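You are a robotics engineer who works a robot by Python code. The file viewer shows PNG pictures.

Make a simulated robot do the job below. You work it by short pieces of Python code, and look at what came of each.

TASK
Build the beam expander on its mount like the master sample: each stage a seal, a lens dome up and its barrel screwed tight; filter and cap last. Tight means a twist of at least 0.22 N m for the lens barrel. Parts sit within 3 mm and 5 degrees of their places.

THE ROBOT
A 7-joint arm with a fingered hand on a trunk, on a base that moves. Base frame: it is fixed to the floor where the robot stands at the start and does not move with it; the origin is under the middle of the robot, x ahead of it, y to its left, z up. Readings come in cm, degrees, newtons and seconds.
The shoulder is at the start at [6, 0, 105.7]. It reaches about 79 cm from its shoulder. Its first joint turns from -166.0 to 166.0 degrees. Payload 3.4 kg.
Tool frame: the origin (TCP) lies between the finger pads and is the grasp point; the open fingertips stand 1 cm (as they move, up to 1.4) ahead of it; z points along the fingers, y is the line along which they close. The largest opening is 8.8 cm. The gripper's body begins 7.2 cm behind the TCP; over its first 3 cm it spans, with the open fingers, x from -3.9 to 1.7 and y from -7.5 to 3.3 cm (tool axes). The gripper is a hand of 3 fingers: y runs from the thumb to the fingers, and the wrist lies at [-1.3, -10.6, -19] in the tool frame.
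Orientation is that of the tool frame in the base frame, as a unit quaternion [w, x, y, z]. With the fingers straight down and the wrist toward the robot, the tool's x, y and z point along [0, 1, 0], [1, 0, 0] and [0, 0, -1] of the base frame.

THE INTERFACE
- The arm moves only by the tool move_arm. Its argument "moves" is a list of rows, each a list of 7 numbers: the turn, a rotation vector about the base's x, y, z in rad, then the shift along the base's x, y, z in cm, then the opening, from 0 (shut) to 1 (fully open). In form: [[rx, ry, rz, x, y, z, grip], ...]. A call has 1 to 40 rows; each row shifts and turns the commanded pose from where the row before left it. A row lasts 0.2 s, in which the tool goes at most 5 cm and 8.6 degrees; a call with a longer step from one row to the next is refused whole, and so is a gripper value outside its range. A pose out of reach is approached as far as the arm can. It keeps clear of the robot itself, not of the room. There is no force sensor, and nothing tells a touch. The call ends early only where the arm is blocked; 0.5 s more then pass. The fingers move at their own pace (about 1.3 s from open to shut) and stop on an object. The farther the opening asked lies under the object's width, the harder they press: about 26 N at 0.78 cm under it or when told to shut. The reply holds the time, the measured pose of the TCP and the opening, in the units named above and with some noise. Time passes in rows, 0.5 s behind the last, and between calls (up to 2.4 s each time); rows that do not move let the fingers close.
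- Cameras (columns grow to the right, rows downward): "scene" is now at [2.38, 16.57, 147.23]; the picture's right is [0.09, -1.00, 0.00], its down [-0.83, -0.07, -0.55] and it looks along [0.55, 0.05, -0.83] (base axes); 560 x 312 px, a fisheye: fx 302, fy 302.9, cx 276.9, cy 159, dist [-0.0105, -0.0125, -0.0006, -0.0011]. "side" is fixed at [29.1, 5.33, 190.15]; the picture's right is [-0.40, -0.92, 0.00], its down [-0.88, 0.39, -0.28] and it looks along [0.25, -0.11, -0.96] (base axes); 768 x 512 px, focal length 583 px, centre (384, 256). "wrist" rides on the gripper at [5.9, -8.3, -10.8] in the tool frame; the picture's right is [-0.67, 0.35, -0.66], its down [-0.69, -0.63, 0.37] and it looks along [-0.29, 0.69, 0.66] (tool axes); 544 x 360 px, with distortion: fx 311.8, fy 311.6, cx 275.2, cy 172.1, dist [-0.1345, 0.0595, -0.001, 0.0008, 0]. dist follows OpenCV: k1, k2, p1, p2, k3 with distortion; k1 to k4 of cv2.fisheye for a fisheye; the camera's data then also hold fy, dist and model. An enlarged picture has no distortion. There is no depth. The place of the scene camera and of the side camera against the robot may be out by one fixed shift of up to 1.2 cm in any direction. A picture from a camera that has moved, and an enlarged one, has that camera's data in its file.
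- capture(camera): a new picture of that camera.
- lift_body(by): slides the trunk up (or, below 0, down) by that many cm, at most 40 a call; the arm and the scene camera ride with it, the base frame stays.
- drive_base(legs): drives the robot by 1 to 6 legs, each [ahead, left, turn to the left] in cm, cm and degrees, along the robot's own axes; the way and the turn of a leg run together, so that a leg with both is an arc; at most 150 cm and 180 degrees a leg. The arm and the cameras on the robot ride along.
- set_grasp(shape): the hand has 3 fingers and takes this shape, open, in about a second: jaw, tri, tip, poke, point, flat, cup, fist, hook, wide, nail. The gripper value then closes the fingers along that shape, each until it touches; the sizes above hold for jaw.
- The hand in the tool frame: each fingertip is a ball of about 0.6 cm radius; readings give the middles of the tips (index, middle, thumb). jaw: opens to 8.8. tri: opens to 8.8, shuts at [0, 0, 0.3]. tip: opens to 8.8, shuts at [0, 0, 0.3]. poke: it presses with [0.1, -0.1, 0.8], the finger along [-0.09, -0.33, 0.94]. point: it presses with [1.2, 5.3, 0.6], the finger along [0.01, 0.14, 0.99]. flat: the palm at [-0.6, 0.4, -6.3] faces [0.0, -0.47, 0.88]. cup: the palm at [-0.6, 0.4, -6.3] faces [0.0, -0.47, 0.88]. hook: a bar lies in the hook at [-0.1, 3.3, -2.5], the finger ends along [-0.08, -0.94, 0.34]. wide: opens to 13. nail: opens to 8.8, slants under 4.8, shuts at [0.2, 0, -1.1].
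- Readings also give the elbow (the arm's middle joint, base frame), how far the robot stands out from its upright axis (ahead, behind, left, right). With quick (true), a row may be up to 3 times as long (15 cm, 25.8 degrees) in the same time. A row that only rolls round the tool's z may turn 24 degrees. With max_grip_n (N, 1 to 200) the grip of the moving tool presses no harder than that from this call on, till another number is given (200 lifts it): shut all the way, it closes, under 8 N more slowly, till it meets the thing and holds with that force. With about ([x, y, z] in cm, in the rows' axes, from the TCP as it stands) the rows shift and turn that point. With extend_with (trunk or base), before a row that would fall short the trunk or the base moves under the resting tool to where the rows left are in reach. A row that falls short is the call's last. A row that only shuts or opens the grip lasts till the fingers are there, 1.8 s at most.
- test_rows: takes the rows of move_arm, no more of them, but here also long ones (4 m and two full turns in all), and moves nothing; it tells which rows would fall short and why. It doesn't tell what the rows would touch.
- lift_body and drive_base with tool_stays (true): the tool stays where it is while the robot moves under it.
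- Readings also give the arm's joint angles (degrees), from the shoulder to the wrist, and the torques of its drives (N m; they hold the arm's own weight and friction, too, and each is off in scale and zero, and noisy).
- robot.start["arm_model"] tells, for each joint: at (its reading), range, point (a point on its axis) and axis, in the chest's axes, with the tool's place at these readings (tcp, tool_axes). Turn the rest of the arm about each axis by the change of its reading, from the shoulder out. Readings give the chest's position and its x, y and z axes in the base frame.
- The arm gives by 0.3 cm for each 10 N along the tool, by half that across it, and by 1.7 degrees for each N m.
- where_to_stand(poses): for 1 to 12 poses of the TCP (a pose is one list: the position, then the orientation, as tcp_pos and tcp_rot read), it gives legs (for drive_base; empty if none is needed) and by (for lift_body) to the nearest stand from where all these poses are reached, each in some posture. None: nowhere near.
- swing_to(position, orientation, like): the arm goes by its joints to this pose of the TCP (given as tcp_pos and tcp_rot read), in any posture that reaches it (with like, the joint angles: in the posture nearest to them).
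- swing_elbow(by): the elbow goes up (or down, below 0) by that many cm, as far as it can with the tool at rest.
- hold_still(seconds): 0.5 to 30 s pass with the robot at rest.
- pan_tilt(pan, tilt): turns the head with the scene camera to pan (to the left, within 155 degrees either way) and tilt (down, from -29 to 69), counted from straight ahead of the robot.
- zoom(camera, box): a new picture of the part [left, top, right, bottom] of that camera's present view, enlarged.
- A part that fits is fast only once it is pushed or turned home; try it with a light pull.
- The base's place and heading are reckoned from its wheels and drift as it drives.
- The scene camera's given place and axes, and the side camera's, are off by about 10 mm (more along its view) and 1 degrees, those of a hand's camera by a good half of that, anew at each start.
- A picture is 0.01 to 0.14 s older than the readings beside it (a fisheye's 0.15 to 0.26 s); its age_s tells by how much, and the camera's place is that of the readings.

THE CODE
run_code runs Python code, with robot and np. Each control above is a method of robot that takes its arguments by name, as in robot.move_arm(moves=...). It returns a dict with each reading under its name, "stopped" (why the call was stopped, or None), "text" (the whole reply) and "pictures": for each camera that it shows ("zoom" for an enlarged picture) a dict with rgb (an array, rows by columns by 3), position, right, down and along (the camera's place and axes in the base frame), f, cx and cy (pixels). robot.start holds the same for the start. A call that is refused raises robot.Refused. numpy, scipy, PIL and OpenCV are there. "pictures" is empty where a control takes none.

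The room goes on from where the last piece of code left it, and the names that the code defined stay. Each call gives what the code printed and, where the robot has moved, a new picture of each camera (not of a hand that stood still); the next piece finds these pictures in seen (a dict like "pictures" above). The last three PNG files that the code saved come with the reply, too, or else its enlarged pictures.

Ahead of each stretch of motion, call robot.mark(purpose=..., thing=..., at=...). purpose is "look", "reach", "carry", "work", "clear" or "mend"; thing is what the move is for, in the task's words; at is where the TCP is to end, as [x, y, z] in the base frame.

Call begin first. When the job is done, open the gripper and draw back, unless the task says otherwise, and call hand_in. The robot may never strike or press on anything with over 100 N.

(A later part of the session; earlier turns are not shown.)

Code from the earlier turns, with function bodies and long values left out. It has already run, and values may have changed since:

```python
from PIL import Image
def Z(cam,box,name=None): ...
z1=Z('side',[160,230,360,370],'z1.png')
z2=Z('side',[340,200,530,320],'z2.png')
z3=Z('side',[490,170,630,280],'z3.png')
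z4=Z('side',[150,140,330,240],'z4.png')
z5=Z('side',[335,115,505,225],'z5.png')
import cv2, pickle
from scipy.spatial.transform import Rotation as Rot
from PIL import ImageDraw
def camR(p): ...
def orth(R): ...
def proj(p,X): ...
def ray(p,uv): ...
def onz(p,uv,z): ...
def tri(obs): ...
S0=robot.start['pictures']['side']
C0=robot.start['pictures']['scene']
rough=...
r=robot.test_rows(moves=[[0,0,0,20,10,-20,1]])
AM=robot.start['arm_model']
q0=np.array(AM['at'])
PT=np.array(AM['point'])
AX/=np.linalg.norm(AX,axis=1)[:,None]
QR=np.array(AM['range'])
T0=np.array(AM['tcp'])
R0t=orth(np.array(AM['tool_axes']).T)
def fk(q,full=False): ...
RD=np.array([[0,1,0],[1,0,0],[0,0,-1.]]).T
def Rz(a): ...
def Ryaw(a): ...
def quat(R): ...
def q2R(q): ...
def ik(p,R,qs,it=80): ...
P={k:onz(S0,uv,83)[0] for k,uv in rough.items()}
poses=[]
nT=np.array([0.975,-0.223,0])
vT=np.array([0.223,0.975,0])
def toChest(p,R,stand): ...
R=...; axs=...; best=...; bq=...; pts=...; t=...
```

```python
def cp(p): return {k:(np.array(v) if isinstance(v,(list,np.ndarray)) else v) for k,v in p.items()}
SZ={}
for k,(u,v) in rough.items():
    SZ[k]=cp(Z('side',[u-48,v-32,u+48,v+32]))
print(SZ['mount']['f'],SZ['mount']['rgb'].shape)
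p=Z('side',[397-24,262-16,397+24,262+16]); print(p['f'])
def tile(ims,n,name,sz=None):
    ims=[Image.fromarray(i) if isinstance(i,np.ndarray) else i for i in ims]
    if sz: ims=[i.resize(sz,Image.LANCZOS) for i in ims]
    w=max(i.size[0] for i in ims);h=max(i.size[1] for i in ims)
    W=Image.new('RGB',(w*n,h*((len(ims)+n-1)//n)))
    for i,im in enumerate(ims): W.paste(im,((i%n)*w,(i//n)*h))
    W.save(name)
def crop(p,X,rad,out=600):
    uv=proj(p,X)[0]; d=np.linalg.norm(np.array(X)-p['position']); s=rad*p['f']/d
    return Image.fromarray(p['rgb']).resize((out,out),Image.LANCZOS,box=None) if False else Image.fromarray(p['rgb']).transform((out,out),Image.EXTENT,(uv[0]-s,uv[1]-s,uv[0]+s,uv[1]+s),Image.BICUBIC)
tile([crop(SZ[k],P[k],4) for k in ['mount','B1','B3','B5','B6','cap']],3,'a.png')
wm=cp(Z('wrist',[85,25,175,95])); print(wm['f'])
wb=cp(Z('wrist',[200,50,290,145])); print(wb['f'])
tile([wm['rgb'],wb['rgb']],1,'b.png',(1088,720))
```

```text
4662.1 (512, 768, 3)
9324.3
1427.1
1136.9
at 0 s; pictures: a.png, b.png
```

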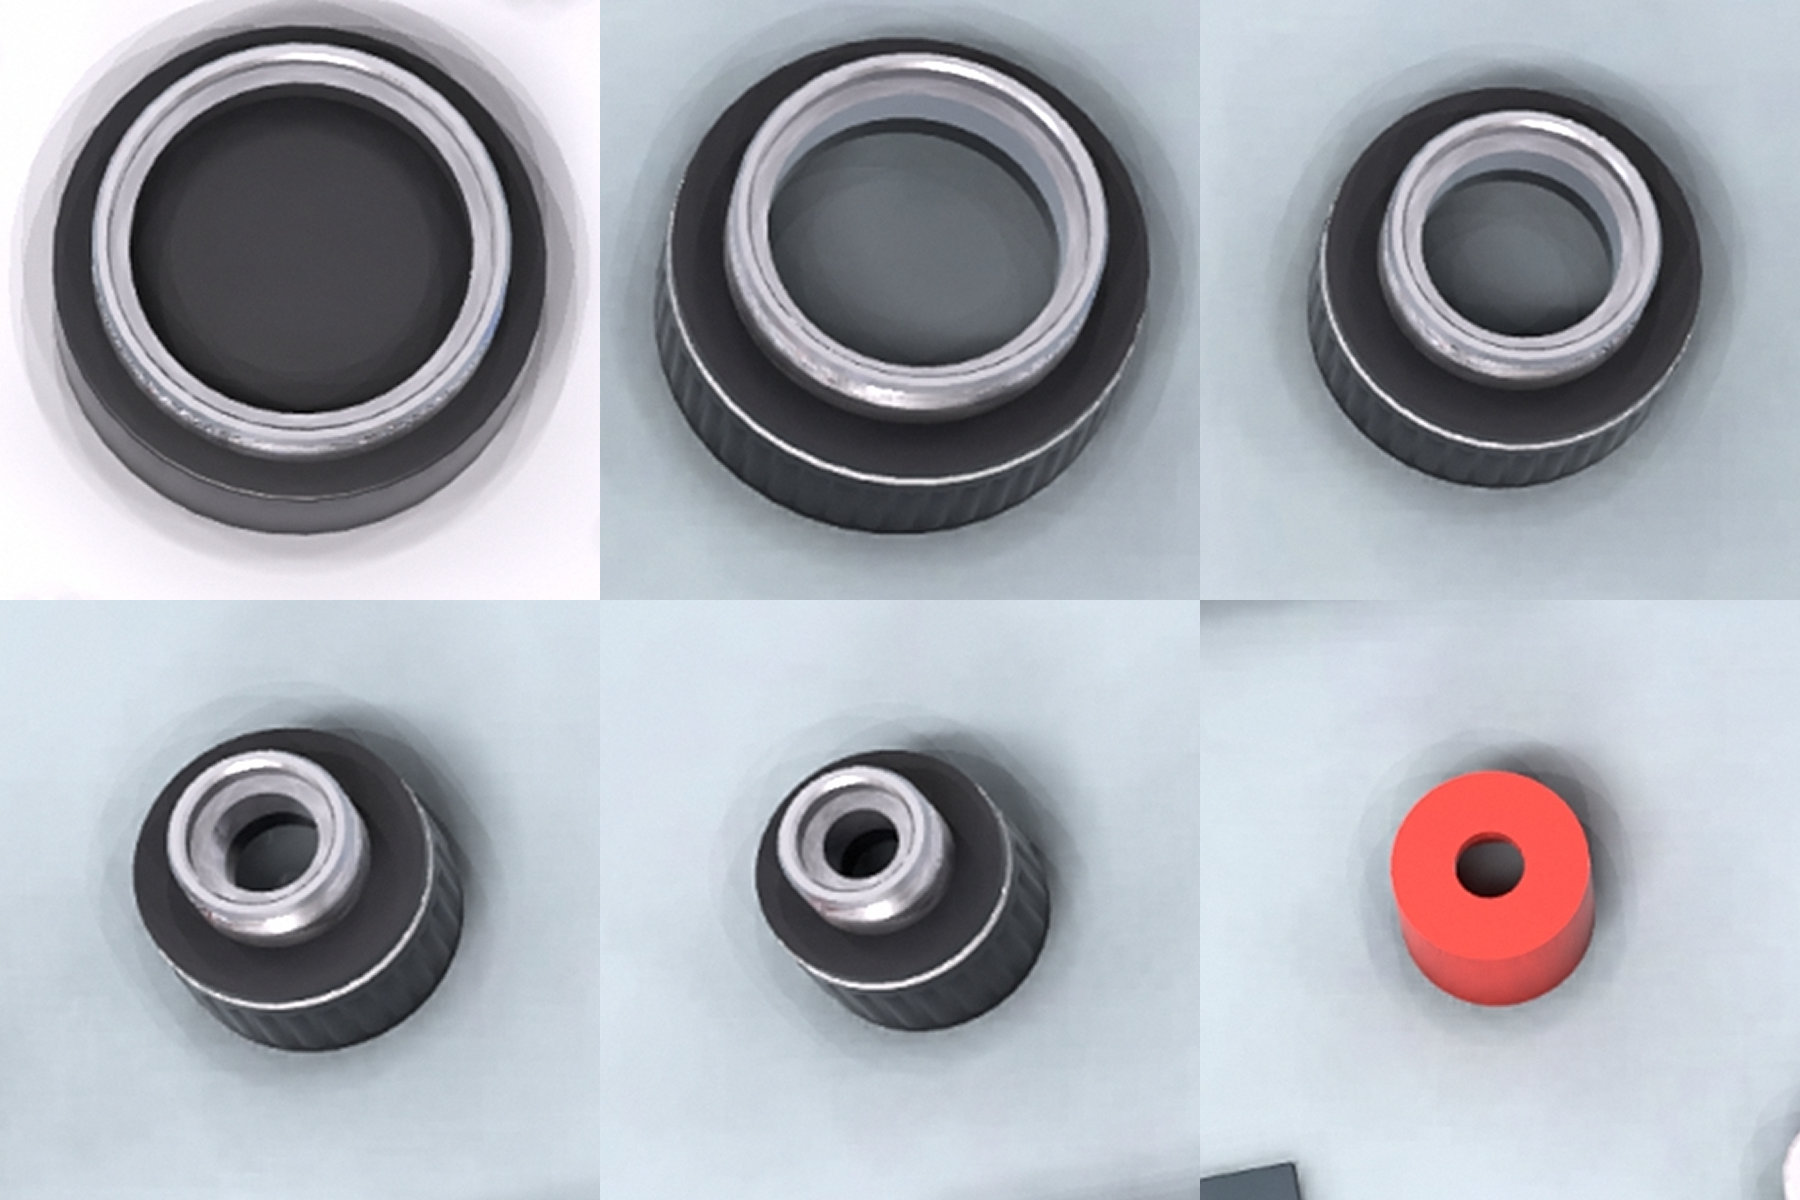

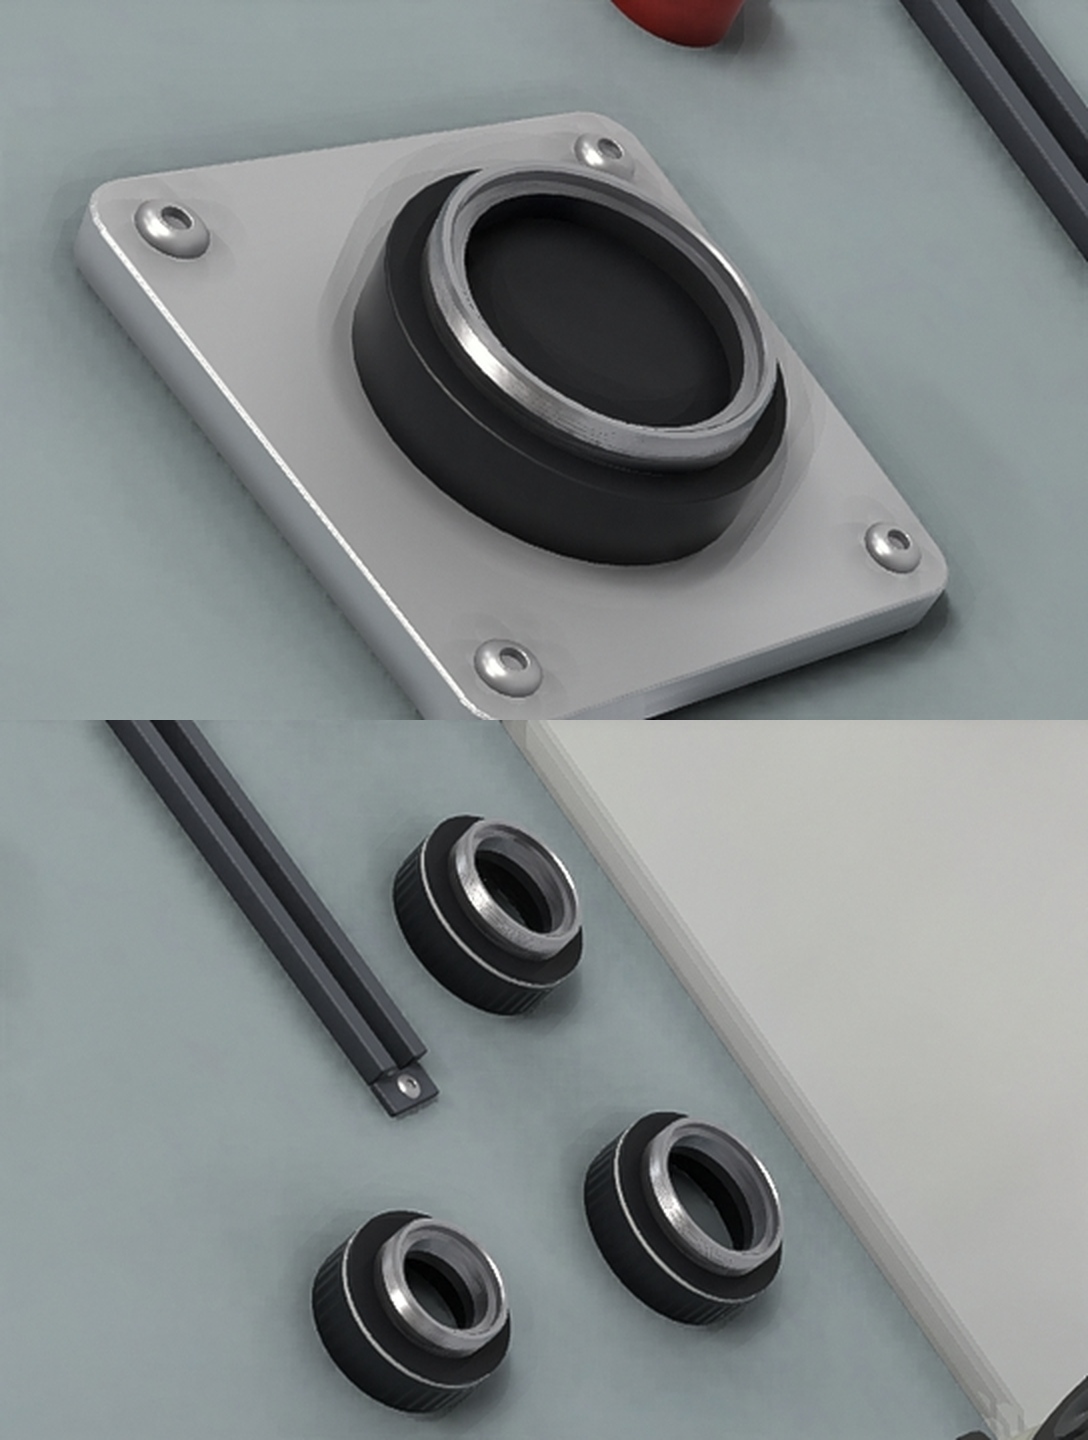

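```python
from scipy import ndimage as ndi
PICS={}   # id -> dict(pic, cam, pose group, pre)
def addpic(p,cam,grp,pre=False):
    i=len(PICS); p=cp(p); p['cam']=cam; p['grp']=grp; p['pre']=pre; p['id']=i; PICS[i]=p; return p
for k in SZ: SZ[k]=addpic(SZ[k],'side','side',True)
def zoomat(cam,base,X,rad,grp,pre=False,minw=None):
    # enlarged picture round a 3D point
    uv=proj(base,X)[0]; d=np.linalg.norm(np.array(X)-base['position']); s=rad*base['f']/d
    H,Wd=base['rgb'].shape[:2]
    b=[max(0,uv[0]-s),max(0,uv[1]-s),min(Wd,uv[0]+s),min(H,uv[1]+s)]
    return addpic(Z(cam,[int(round(x)) for x in b]),cam,grp,pre)
CZ={}
for n,box in {'a':[240,85,310,135],'b':[295,95,375,150],'c':[355,100,425,160],'d':[400,135,465,185],'e':[260,45,330,90],'f':[335,55,405,100],'g':[400,75,490,140],'h':[455,110,525,185]}.items():
    CZ[n]=addpic(Z('scene',box),'scene','c0',True)
WZ={}
for n,box in {'m':[80,25,175,105],'s':[120,105,195,190],'b':[195,50,290,145],'t':[110,0,235,50],'ms':[195,160,310,255],'mat':[5,0,125,30]}.items():
    WZ[n]=addpic(Z('wrist',box),'wrist','w0',True)
tile([p['rgb'] for p in CZ.values()],4,'a.png'); tile([p['rgb'] for p in WZ.values()],3,'b.png')
print([round(p['f']) for p in CZ.values()],[round(p['f']) for p in WZ.values()])
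```

```text
[2089, 1980, 2002, 1908, 2089, 2022, 1211, 1267] [1258, 1266, 1136, 1253, 1155, 1261]
at 0 s; pictures: b.png
```

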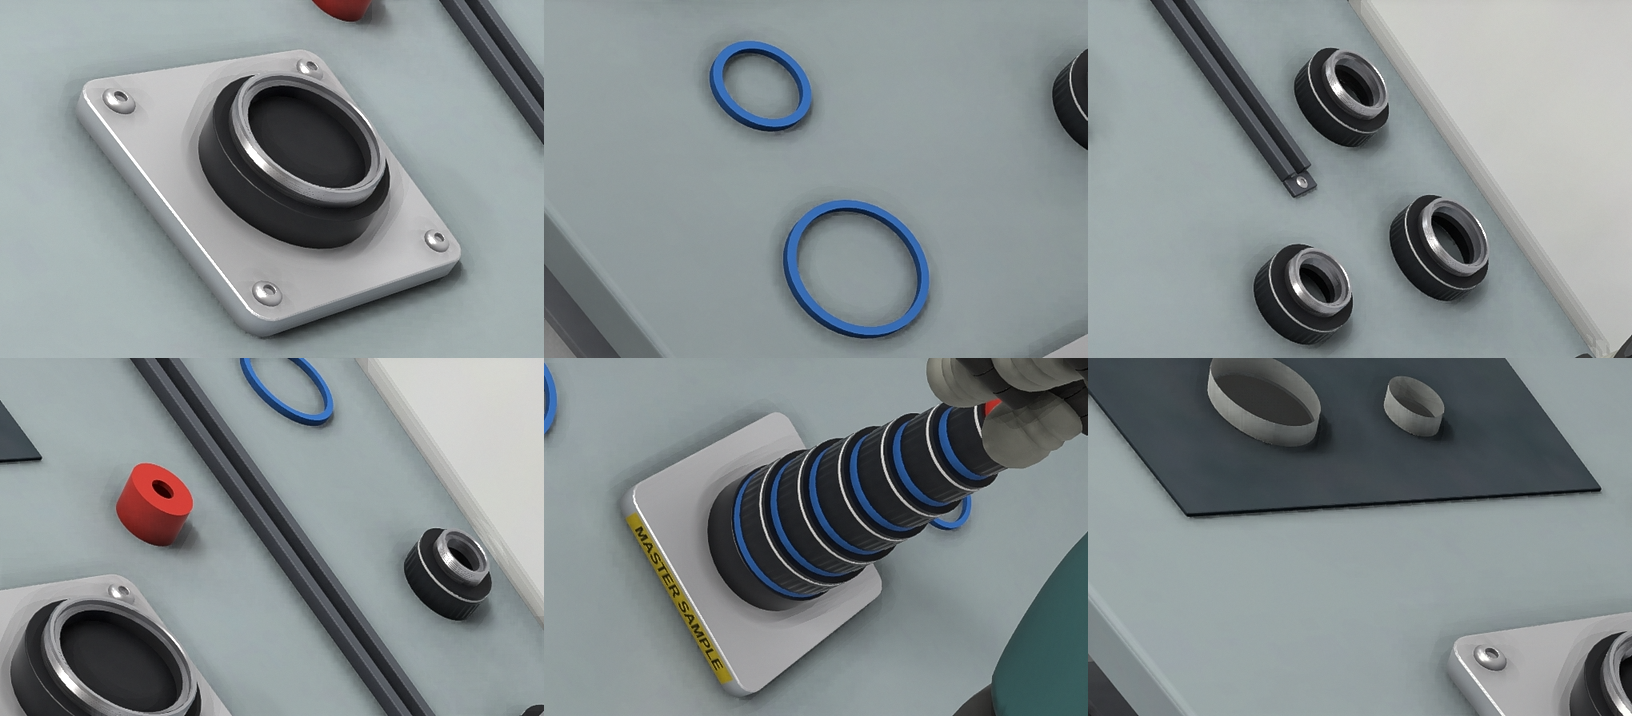

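View /workdir/runs/start0/a.png

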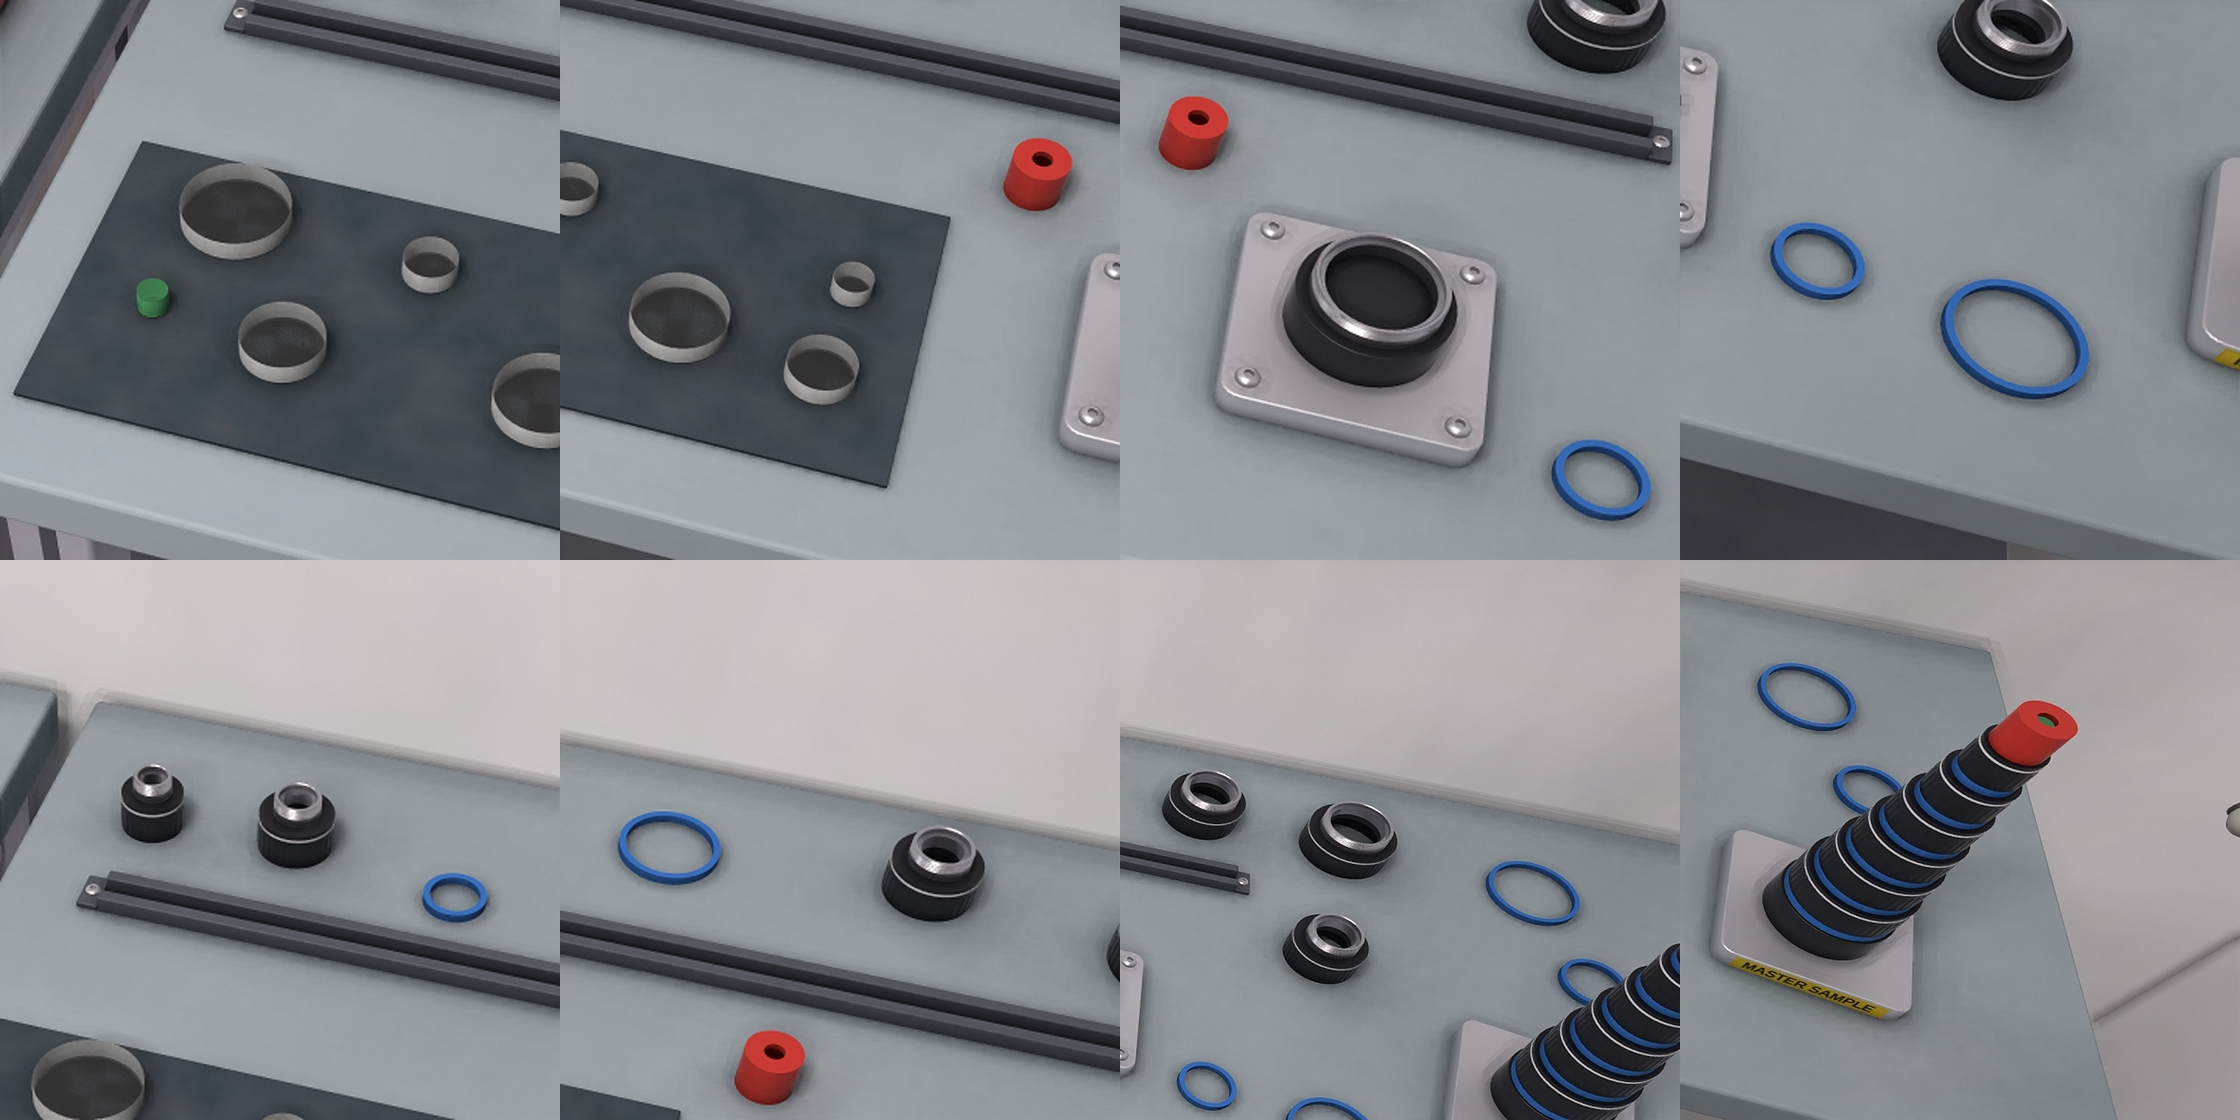

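```python
V={}; PRI={}
def par(n,v,s=None):
    if n not in V: V[n]=float(v)
    if s is not None: PRI[n]=(float(v),s)
for c,(st,sr) in {'side':(1.3,1.0),'scene':(1.3,1.0),'wrist':(0.5,0.6)}.items():
    for i in range(3): par(f'{c}.t{i}',0,st); par(f'{c}.r{i}',0,sr)
for i,s in enumerate((1e-3,1e-3,1e-3)): par(f'drv{i}',0,s)
DRC=np.array([19.6,2.7,0])
def camkeys(p):
    ks=[f"{p['cam']}.t{i}" for i in range(3)]+[f"{p['cam']}.r{i}" for i in range(3)]
    if p['cam']!='side':
        g=p['grp']
        for i in range(3): par(f'{g}.t{i}',0,0.06); par(f'{g}.r{i}',0,0.12)
        ks+=[f'{g}.t{i}' for i in range(3)]+[f'{g}.r{i}' for i in range(3)]
    if p['pre']: ks+=['drv0','drv1','drv2']
    return ks
def rv(a): return cv2.Rodrigues(np.radians(np.array(a,float)))[0]
def pose(p,V=V):
    if 'R0' not in p: p['R0']=orth(camR(p))
    c=p['cam']; R=p['R0']
    pos=p['position']+np.array([V[f'{c}.t{i}'] for i in range(3)])@R
    M=R.T@rv([V[f'{c}.r{i}'] for i in range(3)])   # cam->world
    g=p['grp']
    if c!='side' and f'{g}.t0' in V:
        pos=pos+np.array([V[f'{g}.t{i}'] for i in range(3)]); M=rv([V[f'{g}.r{i}'] for i in range(3)])@M
    if p['pre']:
        D=rv([0,0,V['drv2']]); pos=D@(pos-DRC)+DRC+[V['drv0'],V['drv1'],0]; M=D@M
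    return pos,M
def cor(p):
    pos,M=pose(p); q=dict(p); q['position']=pos; q['right'],q['down'],q['along']=M.T; return q
def camdirs(p,uv):
    q=dict(p); q['right'],q['down'],q['along']=np.eye(3); return ray(q,uv)
def ev(e,V=V):  # expression: list of names / numbers / (coef,name)
    if not isinstance(e,list): e=[e]
    return sum(V[a] if isinstance(a,str) else (a[0]*V[a[1]] if isinstance(a,tuple) else a) for a in e)
def ek(e):
    if not isinstance(e,list): e=[e]
    return [a if isinstance(a,str) else a[1] for a in e if isinstance(a,(str,tuple))]
BL={}
def addpt(name,p,uv,X,sig=0.7):
    d=camdirs(p,uv)[0]; ks=camkeys(p)+sum([ek(e) for e in X],[]); n=d[:2]/d[2]; f=p['f']
    def fn(V):
        pos,M=pose(p,V); Y=(np.array([ev(e,V) for e in X])-pos)@M; return (Y[:2]/Y[2]-n)*f/sig
    BL[(name,p['id'])]=(fn,list(dict.fromkeys(ks)))
def solve(it=6,keys=None,blocks=None,verbose=True,hub=2.0):
    B=blocks if blocks is not None else BL
    names=keys if keys is not None else sorted({k for f,ks in B.values() for k in ks}); ix={n:i for i,n in enumerate(names)}
    for t in range(it):
        H=np.eye(len(names))*1e-6; g=np.zeros(len(names)); cost=0
        for bn,(fn,ks) in B.items():
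            ks=[k for k in ks if k in ix]
            if not ks: continue
            r=fn(V); J=np.zeros((len(r),len(ks)))
            for j,k in enumerate(ks):
                o=V[k]; V[k]=o+1e-4; J[:,j]=(fn(V)-r)/1e-4; V[k]=o
            sc=getattr(fn,'sc',1.0)
            w=np.minimum(1,hub*sc/np.maximum(np.abs(r),1e-9)) if (t>0 or hasattr(fn,'sc')) else np.ones(len(r))
            id_=[ix[k] for k in ks]; H[np.ix_(id_,id_)]+=J.T@(J*w[:,None]); g[id_]+=J.T@(w*r); cost+=(w*r*r).sum()
        for k,(m,s) in PRI.items():
            if k in ix: H[ix[k],ix[k]]+=1/s**2; g[ix[k]]+=(V[k]-m)/s**2
        dx=-np.linalg.solve(H,g)
        for k in names: V[k]+=dx[ix[k]]
        if np.abs(dx).max()<2e-4: break
    Cv=np.linalg.inv(H); SD.update({k:float(np.sqrt(Cv[ix[k],ix[k]])) for k in names})
    if verbose: print('cost',round(cost,1),'iters',t+1,'n',len(names))
SD={}
def show(*pre):
    for q in pre: print(q,{k[len(q):]:(round(V[k],3),round(SD.get(k,0),3)) for k in V if k.startswith(q)})
par('zt',83,5); par('hm',0.15,0.1); par('zs',84.5,5)
Z1=addpic(z1,'side','side',True); Z2=addpic(z2,'side','side',True); Z3=addpic(z3,'side','side',True)
def lm(n,p,uv,z):
    X=onz(cor(p),uv,ev(z))[0]; par(n+'.x',X[0]); par(n+'.y',X[1]); addpt(n,p,uv,[n+'.x',n+'.y',z],1.0)
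zm=['zt','hm']
for n,uv in {'m0':(55,162),'m1':(647,51),'m2':(699,339),'m3':(85,459)}.items(): lm(n,Z1,uv,zm)
lm('m0',CZ['a'],(142.5,141.5),zm); lm('m3',CZ['a'],(14,393.5),zm); lm('m1',CZ['b'],(390.5,216),zm); lm('m2',CZ['b'],(327,486),zm)
lm('m2',WZ['mat'],(100,156),zm); lm('m1',WZ['mat'],(513,131),zm)
for n,uv in {'s0':(124,195),'s1':(297,163),'s2':(335,331),'s3':(159,365)}.items(): lm(n,Z2,uv,'zs')
for n,uv in {'s0':(154.5,228),'s1':(354,272),'s2':(340,425),'s3':(129,375)}.items(): lm(n,CZ['c'],uv,'zs')
for n,uv in {'s0':(311,66),'s1':(439,238),'s2':(269,290),'s3':(122,97)}.items(): lm(n,WZ['m'],uv,'zs')
par('zmc',101,5); lm('mc',Z3,(483,130),'zmc'); lm('mc',CZ['h'],(368,160),'zmc')
par('zr',83.5,5); Z4=addpic(z4,'side','side',True); Z5=addpic(z5,'side','side',True)
lm('r0',Z4,(96,411),'zr'); lm('r0',CZ['e'],(93,328),'zr'); lm('r1',Z5,(473,290),'zr'); lm('r1',CZ['g'],(124,321),'zr'); lm('r1',WZ['b'],(214,181),'zr')
solve(10); show('side.','scene.','wrist.','z')
print({k:np.round(f(V),1).tolist() for k,(f,ks) in BL.items()})
```

```text
cost 7.0 iters 4 n 60
side. {'t0': (np.float64(-0.357), 0.883), 'r0': (np.float64(-0.046), 0.453), 't1': (np.float64(-0.453), 0.809), 'r1': (np.float64(0.048), 0.483), 't2': (np.float64(1.349), 0.972), 'r2': (np.float64(-0.163), 0.462)}
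scene. {'t0': (np.float64(-0.994), 0.743), 'r0': (np.float64(0.724), 0.286), 't1': (np.float64(-0.236), 0.587), 'r1': (np.float64(-0.389), 0.352), 't2': (np.float64(-1.366), 0.626), 'r2': (np.float64(-0.177), 0.409)}
wrist. {'t0': (np.float64(0.035), 0.455), 'r0': (np.float64(0.158), 0.373), 't1': (np.float64(0.144), 0.466), 'r1': (np.float64(0.261), 0.35), 't2': (np.float64(0.061), 0.463), 'r2': (np.float64(0.205), 0.364)}
z {'t': (np.float64(84.341), 0.978), 's': (np.float64(85.776), 0.95), 'mc': (np.float64(102.621), 0.723), 'r': (np.float64(84.718), 0.975)}
{('m0', 36): [-0.3, 0.2], ('m1', 36): [-0.5, -0.3], ('m2', 36): [-0.1, -0.3], ('m3', 36): [0.1, 0.2], ('m0', 22): [0.3, -0.1], ('m3', 22): [-0.0, -0.3], ('m1', 23): [0.3, 1.0], ('m2', 23): [0.0, 0.6], ('m2', 35): [0.1, -0.2], ('m1', 35): [0.3, -0.4], ('s0', 37): [0.6, 0.5], ('s1', 37): [0.3, -0.1], ('s2', 37): [-0.2, 0.3], ('s3', 37): [-0.1, -0.5], ('s0', 24): [-0.7, -0.9], ('s1', 24): [0.3, -0.1], ('s2', 24): [-0.1, 0.2], ('s3', 24): [0.2, -0.4], ('s0', 30): [0.0, 0.6], ('s1', 30): [-0.3, -0.5], ('s2', 30): [0.4, 0.1], ('s3', 30): [-0.6, 0.4], ('mc', 38): [-0.2, -0.0], ('mc', 29): [0.2, 0.1], ('r0', 39): [0.2, -0.1], ('r0', 26): [-0.2, 0.1], ('r1', 40): [0.2, 0.1], ('r1', 28): [-0.2, -0.3], ('r1', 32): [0.1, -0.0]}
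at 0 s; pictures: none, as the robot has not moved
```

```python
def chan(p,c):
    key='ch_'+c
    if key not in p:
        a=p['rgb'].astype(np.float32); R,G,B=a[...,0],a[...,1],a[...,2]
        if c=='lum': x=(R+G+B)/3
        elif c=='blue': x=150*(B-R)/(B+R+20)
        elif c=='red': x=150*(R-G)/(R+G+20)
        elif c=='green': x=200*(G-(R+B)/2)/(G+(R+B)/2+20)
        elif c=='lens': x=R
        p[key]=ndi.gaussian_filter(x,0.8)
    return p[key]
def circ(c,r,a): return np.c_[c[0]+r*np.cos(a),c[1]+r*np.sin(a),np.full(len(a),c[2])]
def findedge(p,c,r,arc,ch,pol,w,n=72,thr=2.0,half=75,mask=None):
    # w: search half width in cm; pol=+1: channel rises outward; pol=0: bright ridge
    q=cor(p); a0=np.arctan2(q['position'][1]-c[1],q['position'][0]-c[0])
    if arc=='all': a=np.linspace(0,2*np.pi,n,endpoint=False)
    elif arc=='near': a=a0+np.radians(np.linspace(-half,half,n//2))
    elif arc=='far': a=a0+np.pi+np.radians(np.linspace(-half,half,n//2))
    else: a=a0+np.radians(np.array(arc,float))
    u=proj(q,circ(c,r,a)); t=proj(q,circ(c,r,a+1e-3))-u; o=proj(q,circ(c,r+1e-3,a))-u
    nr=np.c_[t[:,1],-t[:,0]]; nr/=np.linalg.norm(nr,axis=1)[:,None]; s=(nr*o).sum(1)/1e-3; nr*=np.sign(s)[:,None]; s=np.abs(s)
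    wp=max(2.0,w*q['f']/((np.array(c)-q['position'])@q['along'])); ss=np.arange(-wp-1,wp+1.01,0.25)
    pts=u[:,None]+ss[None,:,None]*nr[:,None]; im=chan(p,ch); tn=np.c_[-nr[:,1],nr[:,0]]
    val=sum(ndi.map_coordinates(im,[pts[...,1]+k*tn[:,1:2]-0.5,pts[...,0]+k*tn[:,0:1]-0.5],order=1,mode='nearest') for k in(-1.5,0,1.5))/3
    if pol==0: gq=-ndi.gaussian_filter1d(val,6,axis=1,order=2,truncate=6)*48
    else: gq=pol*ndi.gaussian_filter1d(val,3,axis=1,order=1)*4
    j=gq[:,4:-4].argmax(1)+4; i=np.arange(len(a)); g0,g1,g2=gq[i,j-1],gq[i,j],gq[i,j+1]
    off=ss[j]+0.25*np.clip(0.5*(g0-g2)/np.minimum(g0-2*g1+g2,-1e-9),-1,1)
    e=u+off[:,None]*nr; H,Wd=im.shape
    ok=(g1>thr)&(j>4)&(j<len(ss)-5)&(e[:,0]>3)&(e[:,1]>3)&(e[:,0]<Wd-3)&(e[:,1]<H-3)
    if ok.sum()>4: ok&=g1>0.3*np.median(g1[ok])
    if mask is not None: ok&=mask(e)
    return e[ok],s[ok]
EP={}
def edgeblock(p,X,r,e,s,sig=0.5):
    d=camdirs(p,e); ks=camkeys(p)+sum([ek(x) for x in list(X)+[r]],[]); sc=1/np.sqrt(max(1,len(e)/6))
    def fn(V):
        pos,M=pose(p,V); D=d@M.T; t=(ev(X[2],V)-pos[2])/D[:,2]
        return (np.hypot(pos[0]+D[:,0]*t-ev(X[0],V),pos[1]+D[:,1]*t-ev(X[1],V))-ev(r,V))*s/sig*sc
    fn.sc=sc; fn.px=sig/sc
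    return fn,list(dict.fromkeys(ks))
def addedge(name,p,X,r,arc,ch,pol,w,B=None,**kw):
    B=BL if B is None else B
    c=[ev(x) for x in X]; e,s=findedge(p,c,ev(r),arc,ch,pol,w,**kw)
    if len(e)<8: B.pop((name,p['id']),None); EP.pop((name,p['id']),None); return 0
    B[(name,p['id'])]=edgeblock(p,X,r,e,s); EP[(name,p['id'])]=(e,X,r); return len(e)
def feats(k):
    x,y=k+'.x',k+'.y'
    if k[0]=='S':
        z0=ZB[k]; z1=z0+['S.h']
        return [('of',[x,y,z1],k+'.ro','far','blue',-1),('on',[x,y,z0],k+'.ro','near','blue',-1),('if',[x,y,z0],k+'.ri','far','blue',1),('in',[x,y,z1],k+'.ri','near','blue',1)]
    if k[0]=='L':
        z0=ZB[k]; z1=z0+[k+'.h']
        return [('of',[x,y,z1],k+'.r','far','lens',-1),('on',[x,y,z0],k+'.r','near','lens',-1),('in',[x,y,z1],k+'.r','near','lens',1)]
    if k=='F':
        z0=ZB[k]; z1=z0+[k+'.h']
        return [('of',[x,y,z1],k+'.r','far','green',-1),('on',[x,y,z0],k+'.r','near','green',-1)]
    if k=='cap':
        z0=ZB[k]; z1=z0+[k+'.h']
        return [('of',[x,y,z1],k+'.r','far','red',-1),('on',[x,y,z0],k+'.r','near','red',-1)]
    if k[0]=='B':
        z0=ZB[k]
        return [('on',[x,y,z0],k+'.r','near','lum',1),('wl',[x,y,z0+[k+'.hw']],k+'.r','near','lum',0)]
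    if k=='mount':
        return [('on',[x,y,'mount.z0'],'mount.r','near','lum',1)]
ZB={}
def inview(p,k,m=0):
    X=np.array([V[k+'.x'],V[k+'.y'],ev(ZB[k])]); q=cor(p)
    if (X-q['position'])@q['along']<3: return False
    u=proj(q,X)[0]; H,Wd=p['rgb'].shape[:2]; return m<u[0]<Wd-m and m<u[1]<H-m
def addobj(k,p,w,B=None,**kw):
    return [addedge(k+':'+n,p,X,r,arc,ch,pol,w,B=B,**kw) for n,X,r,arc,ch,pol in feats(k)]
def draw(p,circles=(),pts=(),scale=1,blocks=True,balls=()):
    im=Image.fromarray(p['rgb']); im=im.resize((im.size[0]*scale,im.size[1]*scale),Image.BICUBIC); d=ImageDraw.Draw(im); q=cor(p)
    a=np.linspace(0,2*np.pi,90)
    circles=list(circles)
    if blocks:
        for (n,i),(e,X,r) in EP.items():
            if i==p['id']:
                circles.append(([ev(x) for x in X],ev(r)))
                for u in e*scale: d.ellipse([u[0]-1.5,u[1]-1.5,u[0]+.5,u[1]+.5],fill=(255,255,0))
    for c,r in circles:
        for u in proj(q,circ(c,r,a))*scale: d.point([u[0]-.5,u[1]-.5],fill=(255,0,255)); d.point([u[0]+.5,u[1]-.5],fill=(255,0,255))
    for c,r in balls:
        v=np.array(c)-q['position']; v/=np.linalg.norm(v); e1=np.cross(v,[0.3,0.1,1]); e1/=np.linalg.norm(e1); e2=np.cross(v,e1)
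        for u in proj(q,np.array(c)+r*(np.cos(a)[:,None]*e1+np.sin(a)[:,None]*e2))*scale: d.point([u[0]-.5,u[1]-.5],fill=(255,0,0))
    for X in pts:
        u=proj(q,X)[0]*scale; d.line([u[0]-4,u[1],u[0]+4,u[1]],fill=(0,255,0)); d.line([u[0],u[1]-4,u[0],u[1]+4],fill=(0,255,0))
    return im
SS=addpic(S0,'side','side',True)
par('S.h',0.3,0.2)
for i in range(1,7):
    k=f'S{i}'; X=onz(cor(SS),rough[k],V['zt']+0.15)[0]; par(k+'.x',X[0]); par(k+'.y',X[1]); par(k+'.ro',3.05-0.3*(i-1)); par(k+'.ri',2.75-0.3*(i-1)); ZB[k]=['zt']
    k=f'L{i}'; X=onz(cor(SS),rough[k],V['zt']+0.6)[0]; par(k+'.x',X[0]); par(k+'.y',X[1]); par(k+'.r',2.4-0.3*(i-1)); par(k+'.h',0.9,0.5); ZB[k]=['zt','hm']
    k=f'B{i}'; X=onz(cor(SS),rough[k],V['zt']+1.2)[0]; par(k+'.x',X[0]); par(k+'.y',X[1]); par(k+'.r',3.1-0.3*(i-1)); par(k+'.hw',1.8,0.5); ZB[k]=['zt']
k='F'; X=onz(cor(SS),rough[k],V['zt']+0.6)[0]; par(k+'.x',X[0]); par(k+'.y',X[1]); par(k+'.r',0.65); par(k+'.h',0.9,0.5); ZB[k]=['zt','hm']
k='cap'; X=onz(cor(SS),(345.8,224.6),V['zt']+1)[0]; par(k+'.x',X[0]); par(k+'.y',X[1]); par(k+'.r',1.3); par(k+'.h',2.0,0.5); ZB[k]=['zt']
par('mount.x',np.mean([V[f's{i}.x'] for i in range(4)])); par('mount.y',np.mean([V[f's{i}.y'] for i in range(4)])); par('mount.z0',V['zt']+1.1,1); par('mount.r',3.25); ZB['mount']=['mount.z0']
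PARTS=[f'{a}{i}' for a in 'SLB' for i in range(1,7)]+['F','cap']
def cc(k): return [([ev(x) for x in X],ev(r)) for n,X,r,*_ in feats(k)]
def cropd(p,k,rad=4,out=400,**kw):
    im=draw(p,**kw); sc=kw.get('scale',1); q=cor(p); X=np.array([V[k+'.x'],V[k+'.y'],ev(ZB[k])+0.8]) if isinstance(k,str) else np.array(k)
    uv=proj(q,X)[0]*sc; s=rad*q['f']/((X-q['position'])@q['along'])*sc
    return im.transform((out,out),Image.EXTENT,(uv[0]-s,uv[1]-s,uv[0]+s,uv[1]+s),Image.BICUBIC)
tile([cropd(SZ[k],k,circles=cc(k)) for k in PARTS+['mount']],6,'d.png',(330,330))
```

```text
at 0 s; pictures: d.png
```

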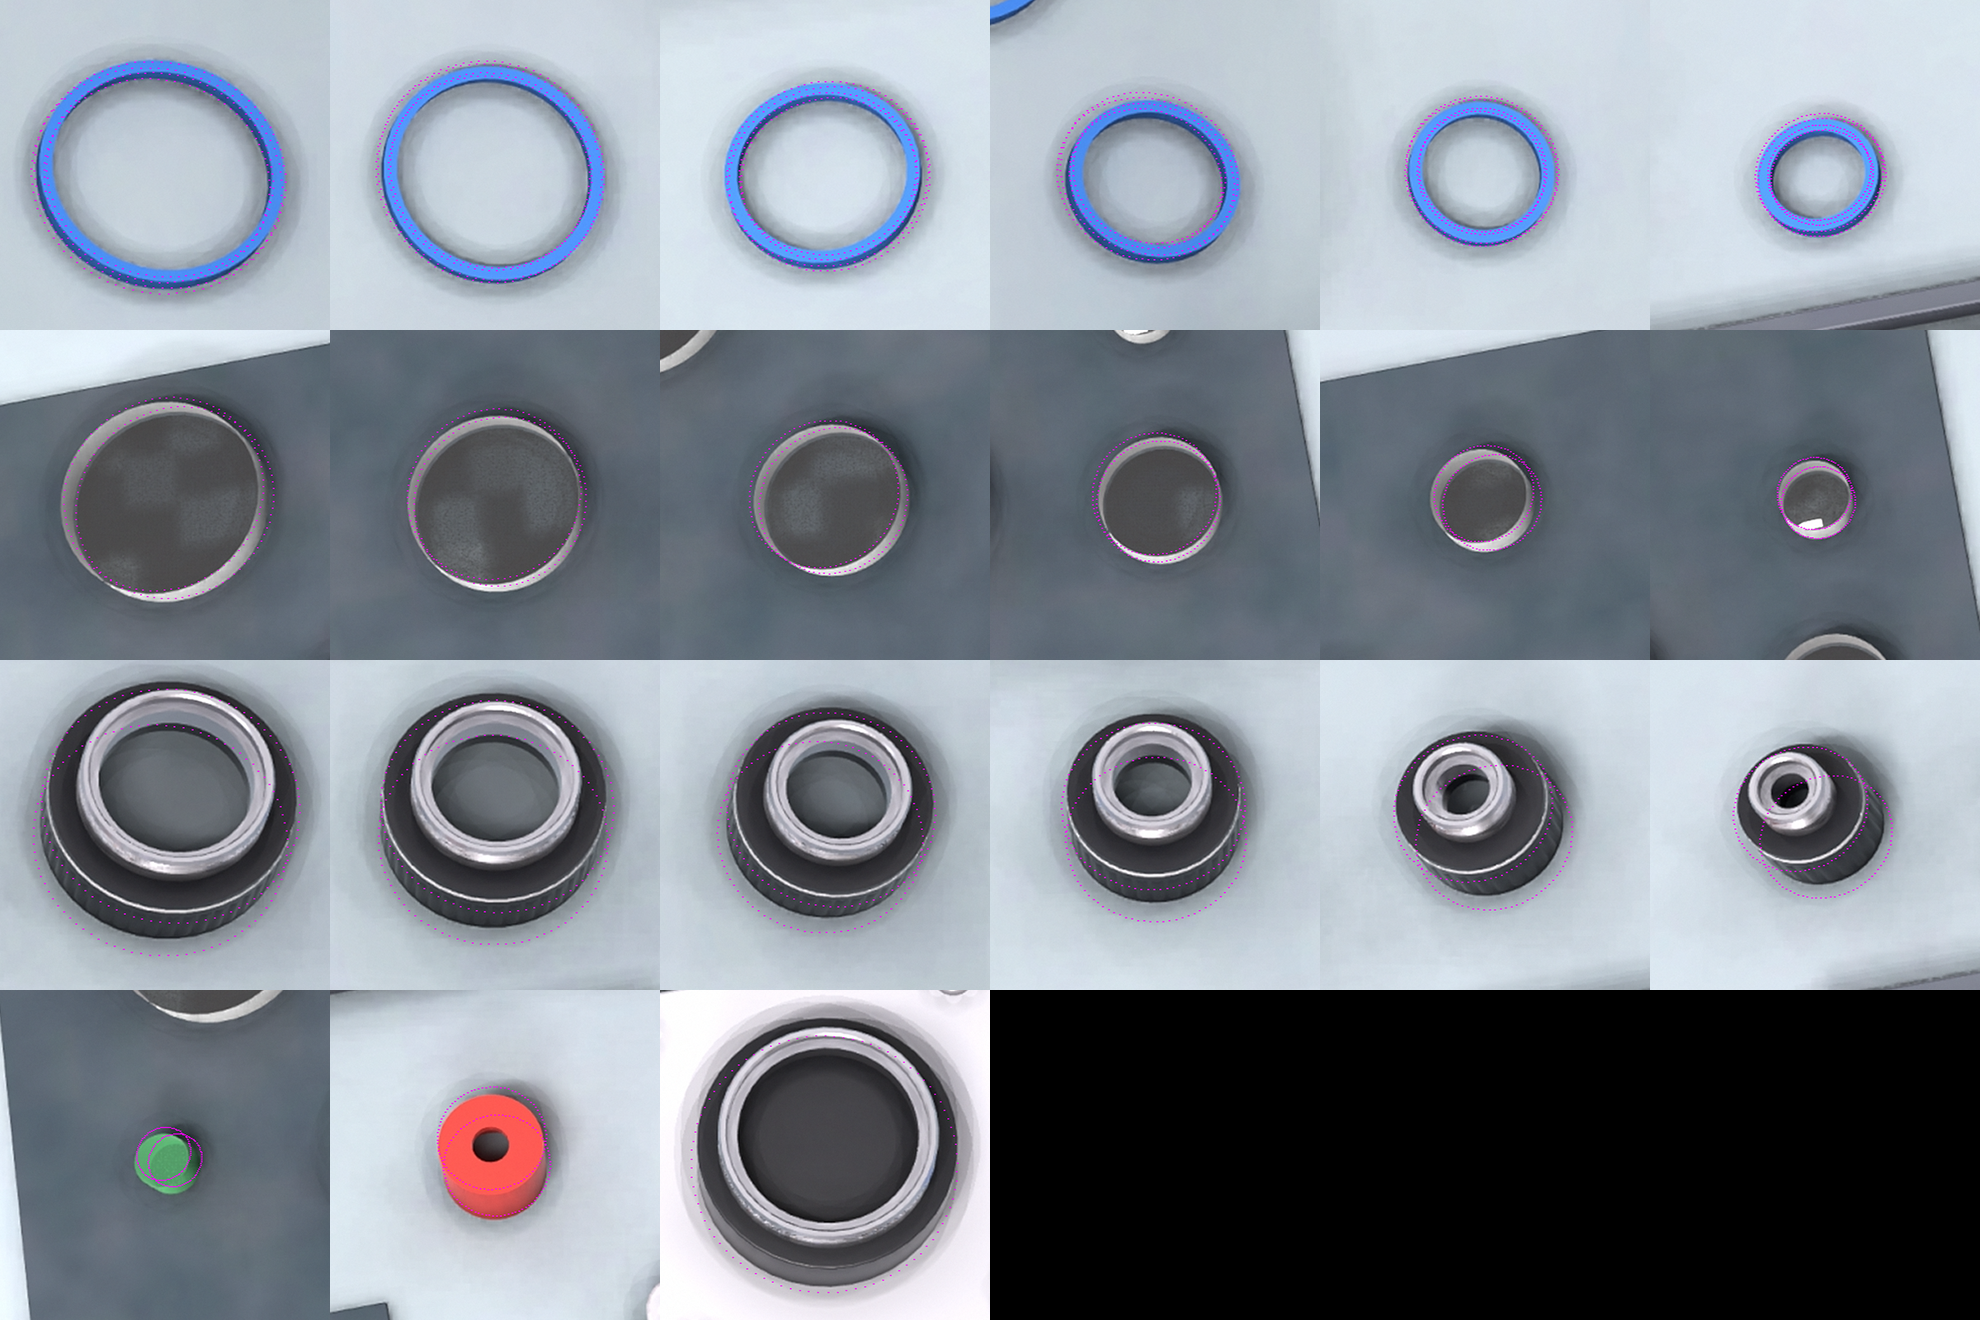

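```python
def okeys(k): return [n for n in V if n.startswith(k+'.')]
for i in range(1,7):
    k=f'B{i}'; d=np.array([V[k+'.x'],V[k+'.y']])-cor(SS)['position'][:2]; d/=np.linalg.norm(d); V[k+'.x']+=0.3*d[0]; V[k+'.y']+=0.3*d[1]; V[k+'.r']-=0.1
for k in PARTS+['mount']:
    for w in (0.3,0.2,0.1):
        B={}; addobj(k,SZ[k],w,B=B); solve(3,keys=[k+'.x',k+'.y']+([n for n in okeys(k) if '.r' in n] if w<0.3 else []),blocks=B,verbose=False)
PP=[p for p in list(CZ.values())+list(WZ.values())]
for w in (0.2,0.12,0.1):
    for k in PARTS+['mount']:
        addobj(k,SZ[k],0.1)
        for p in PP:
            if inview(p,k,20) and not (k=='S4' and p['cam']!='side') and not(k=='S1' and p['cam']=='wrist'): addobj(k,p,w)
    solve(3)
show('side.','scene.','wrist.','z','S.','hm')
for k in PARTS+['mount']: print(k,{n[len(k)+1:]:round(float(V[n]),3) for n in okeys(k)})
tile([cropd(SZ[k],k) for k in PARTS+['mount']],6,'d.png',(330,330))
tile([draw(p) for p in PP],5,'e.png')
```

```text
cost 305.1 iters 3 n 145
cost 299.0 iters 3 n 145
cost 293.7 iters 3 n 145
side. {'t0': (np.float64(0.199), 0.539), 'r0': (np.float64(-0.122), 0.068), 't1': (np.float64(0.674), 0.54), 'r1': (np.float64(0.422), 0.136), 't2': (np.float64(4.325), 0.85), 'r2': (np.float64(-0.106), 0.429)}
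scene. {'t0': (np.float64(0.422), 0.622), 'r0': (np.float64(0.635), 0.122), 't1': (np.float64(-0.06), 0.48), 'r1': (np.float64(-0.248), 0.273), 't2': (np.float64(-0.09), 0.545), 'r2': (np.float64(-0.094), 0.385)}
wrist. {'t0': (np.float64(-0.106), 0.427), 'r0': (np.float64(0.043), 0.306), 't1': (np.float64(-0.043), 0.441), 'r1': (np.float64(-0.015), 0.199), 't2': (np.float64(-0.087), 0.425), 'r2': (np.float64(0.094), 0.307)}
z {'t': (np.float64(86.288), 0.668), 's': (np.float64(87.651), 0.654), 'mc': (np.float64(103.691), 0.508), 'r': (np.float64(86.657), 0.667)}
S. {'h': (np.float64(0.35), 0.008)}
hm {'': (np.float64(0.229), 0.011)}
S1 {'x': 65.667, 'y': -42.077, 'ro': 2.838, 'ri': 2.547}
S2 {'x': 44.45, 'y': -23.641, 'ro': 2.547, 'ri': 2.254}
S3 {'x': 77.196, 'y': 0.137, 'ro': 2.257, 'ri': 1.965}
S4 {'x': 57.747, 'y': -43.261, 'ro': 1.971, 'ri': 1.681}
S5 {'x': 47.382, 'y': -16.95, 'ro': 1.682, 'ri': 1.387}
S6 {'x': 76.433, 'y': 9.561, 'ro': 1.391, 'ri': 1.098}
L1 {'x': 62.999, 'y': 24.218, 'r': 2.251, 'h': 0.872}
L2 {'x': 54.149, 'y': 11.584, 'r': 1.965, 'h': 0.89}
L3 {'x': 56.169, 'y': 21.679, 'r': 1.677, 'h': 0.882}
L4 {'x': 51.995, 'y': 6.02, 'r': 1.388, 'h': 0.888}
L5 {'x': 60.721, 'y': 16.244, 'r': 1.1, 'h': 0.886}
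L6 {'x': 56.497, 'y': 4.699, 'r': 0.812, 'h': 0.888}
B1 {'x': 68.911, 'y': -30.272, 'r': 2.839, 'hw': 1.434}
B2 {'x': 71.615, 'y': -20.948, 'r': 2.551, 'hw': 1.435}
B3 {'x': 58.621, 'y': -26.32, 'r': 2.263, 'hw': 1.439}
B4 {'x': 75.482, 'y': -11.162, 'r': 1.976, 'hw': 1.437}
B5 {'x': 79.623, 'y': 16.702, 'r': 1.685, 'hw': 1.441}
B6 {'x': 80.518, 'y': 23.189, 'r': 1.396, 'hw': 1.443}
F {'x': 57.994, 'y': 26.933, 'r': 0.631, 'h': 0.874}
cap {'x': 63.065, 'y': -3.097, 'r': 1.203, 'h': 1.791}
mount {'x': 53.158, 'y': -8.676, 'z0': 87.436, 'r': 2.987}
at 0 s; pictures: d.png
```

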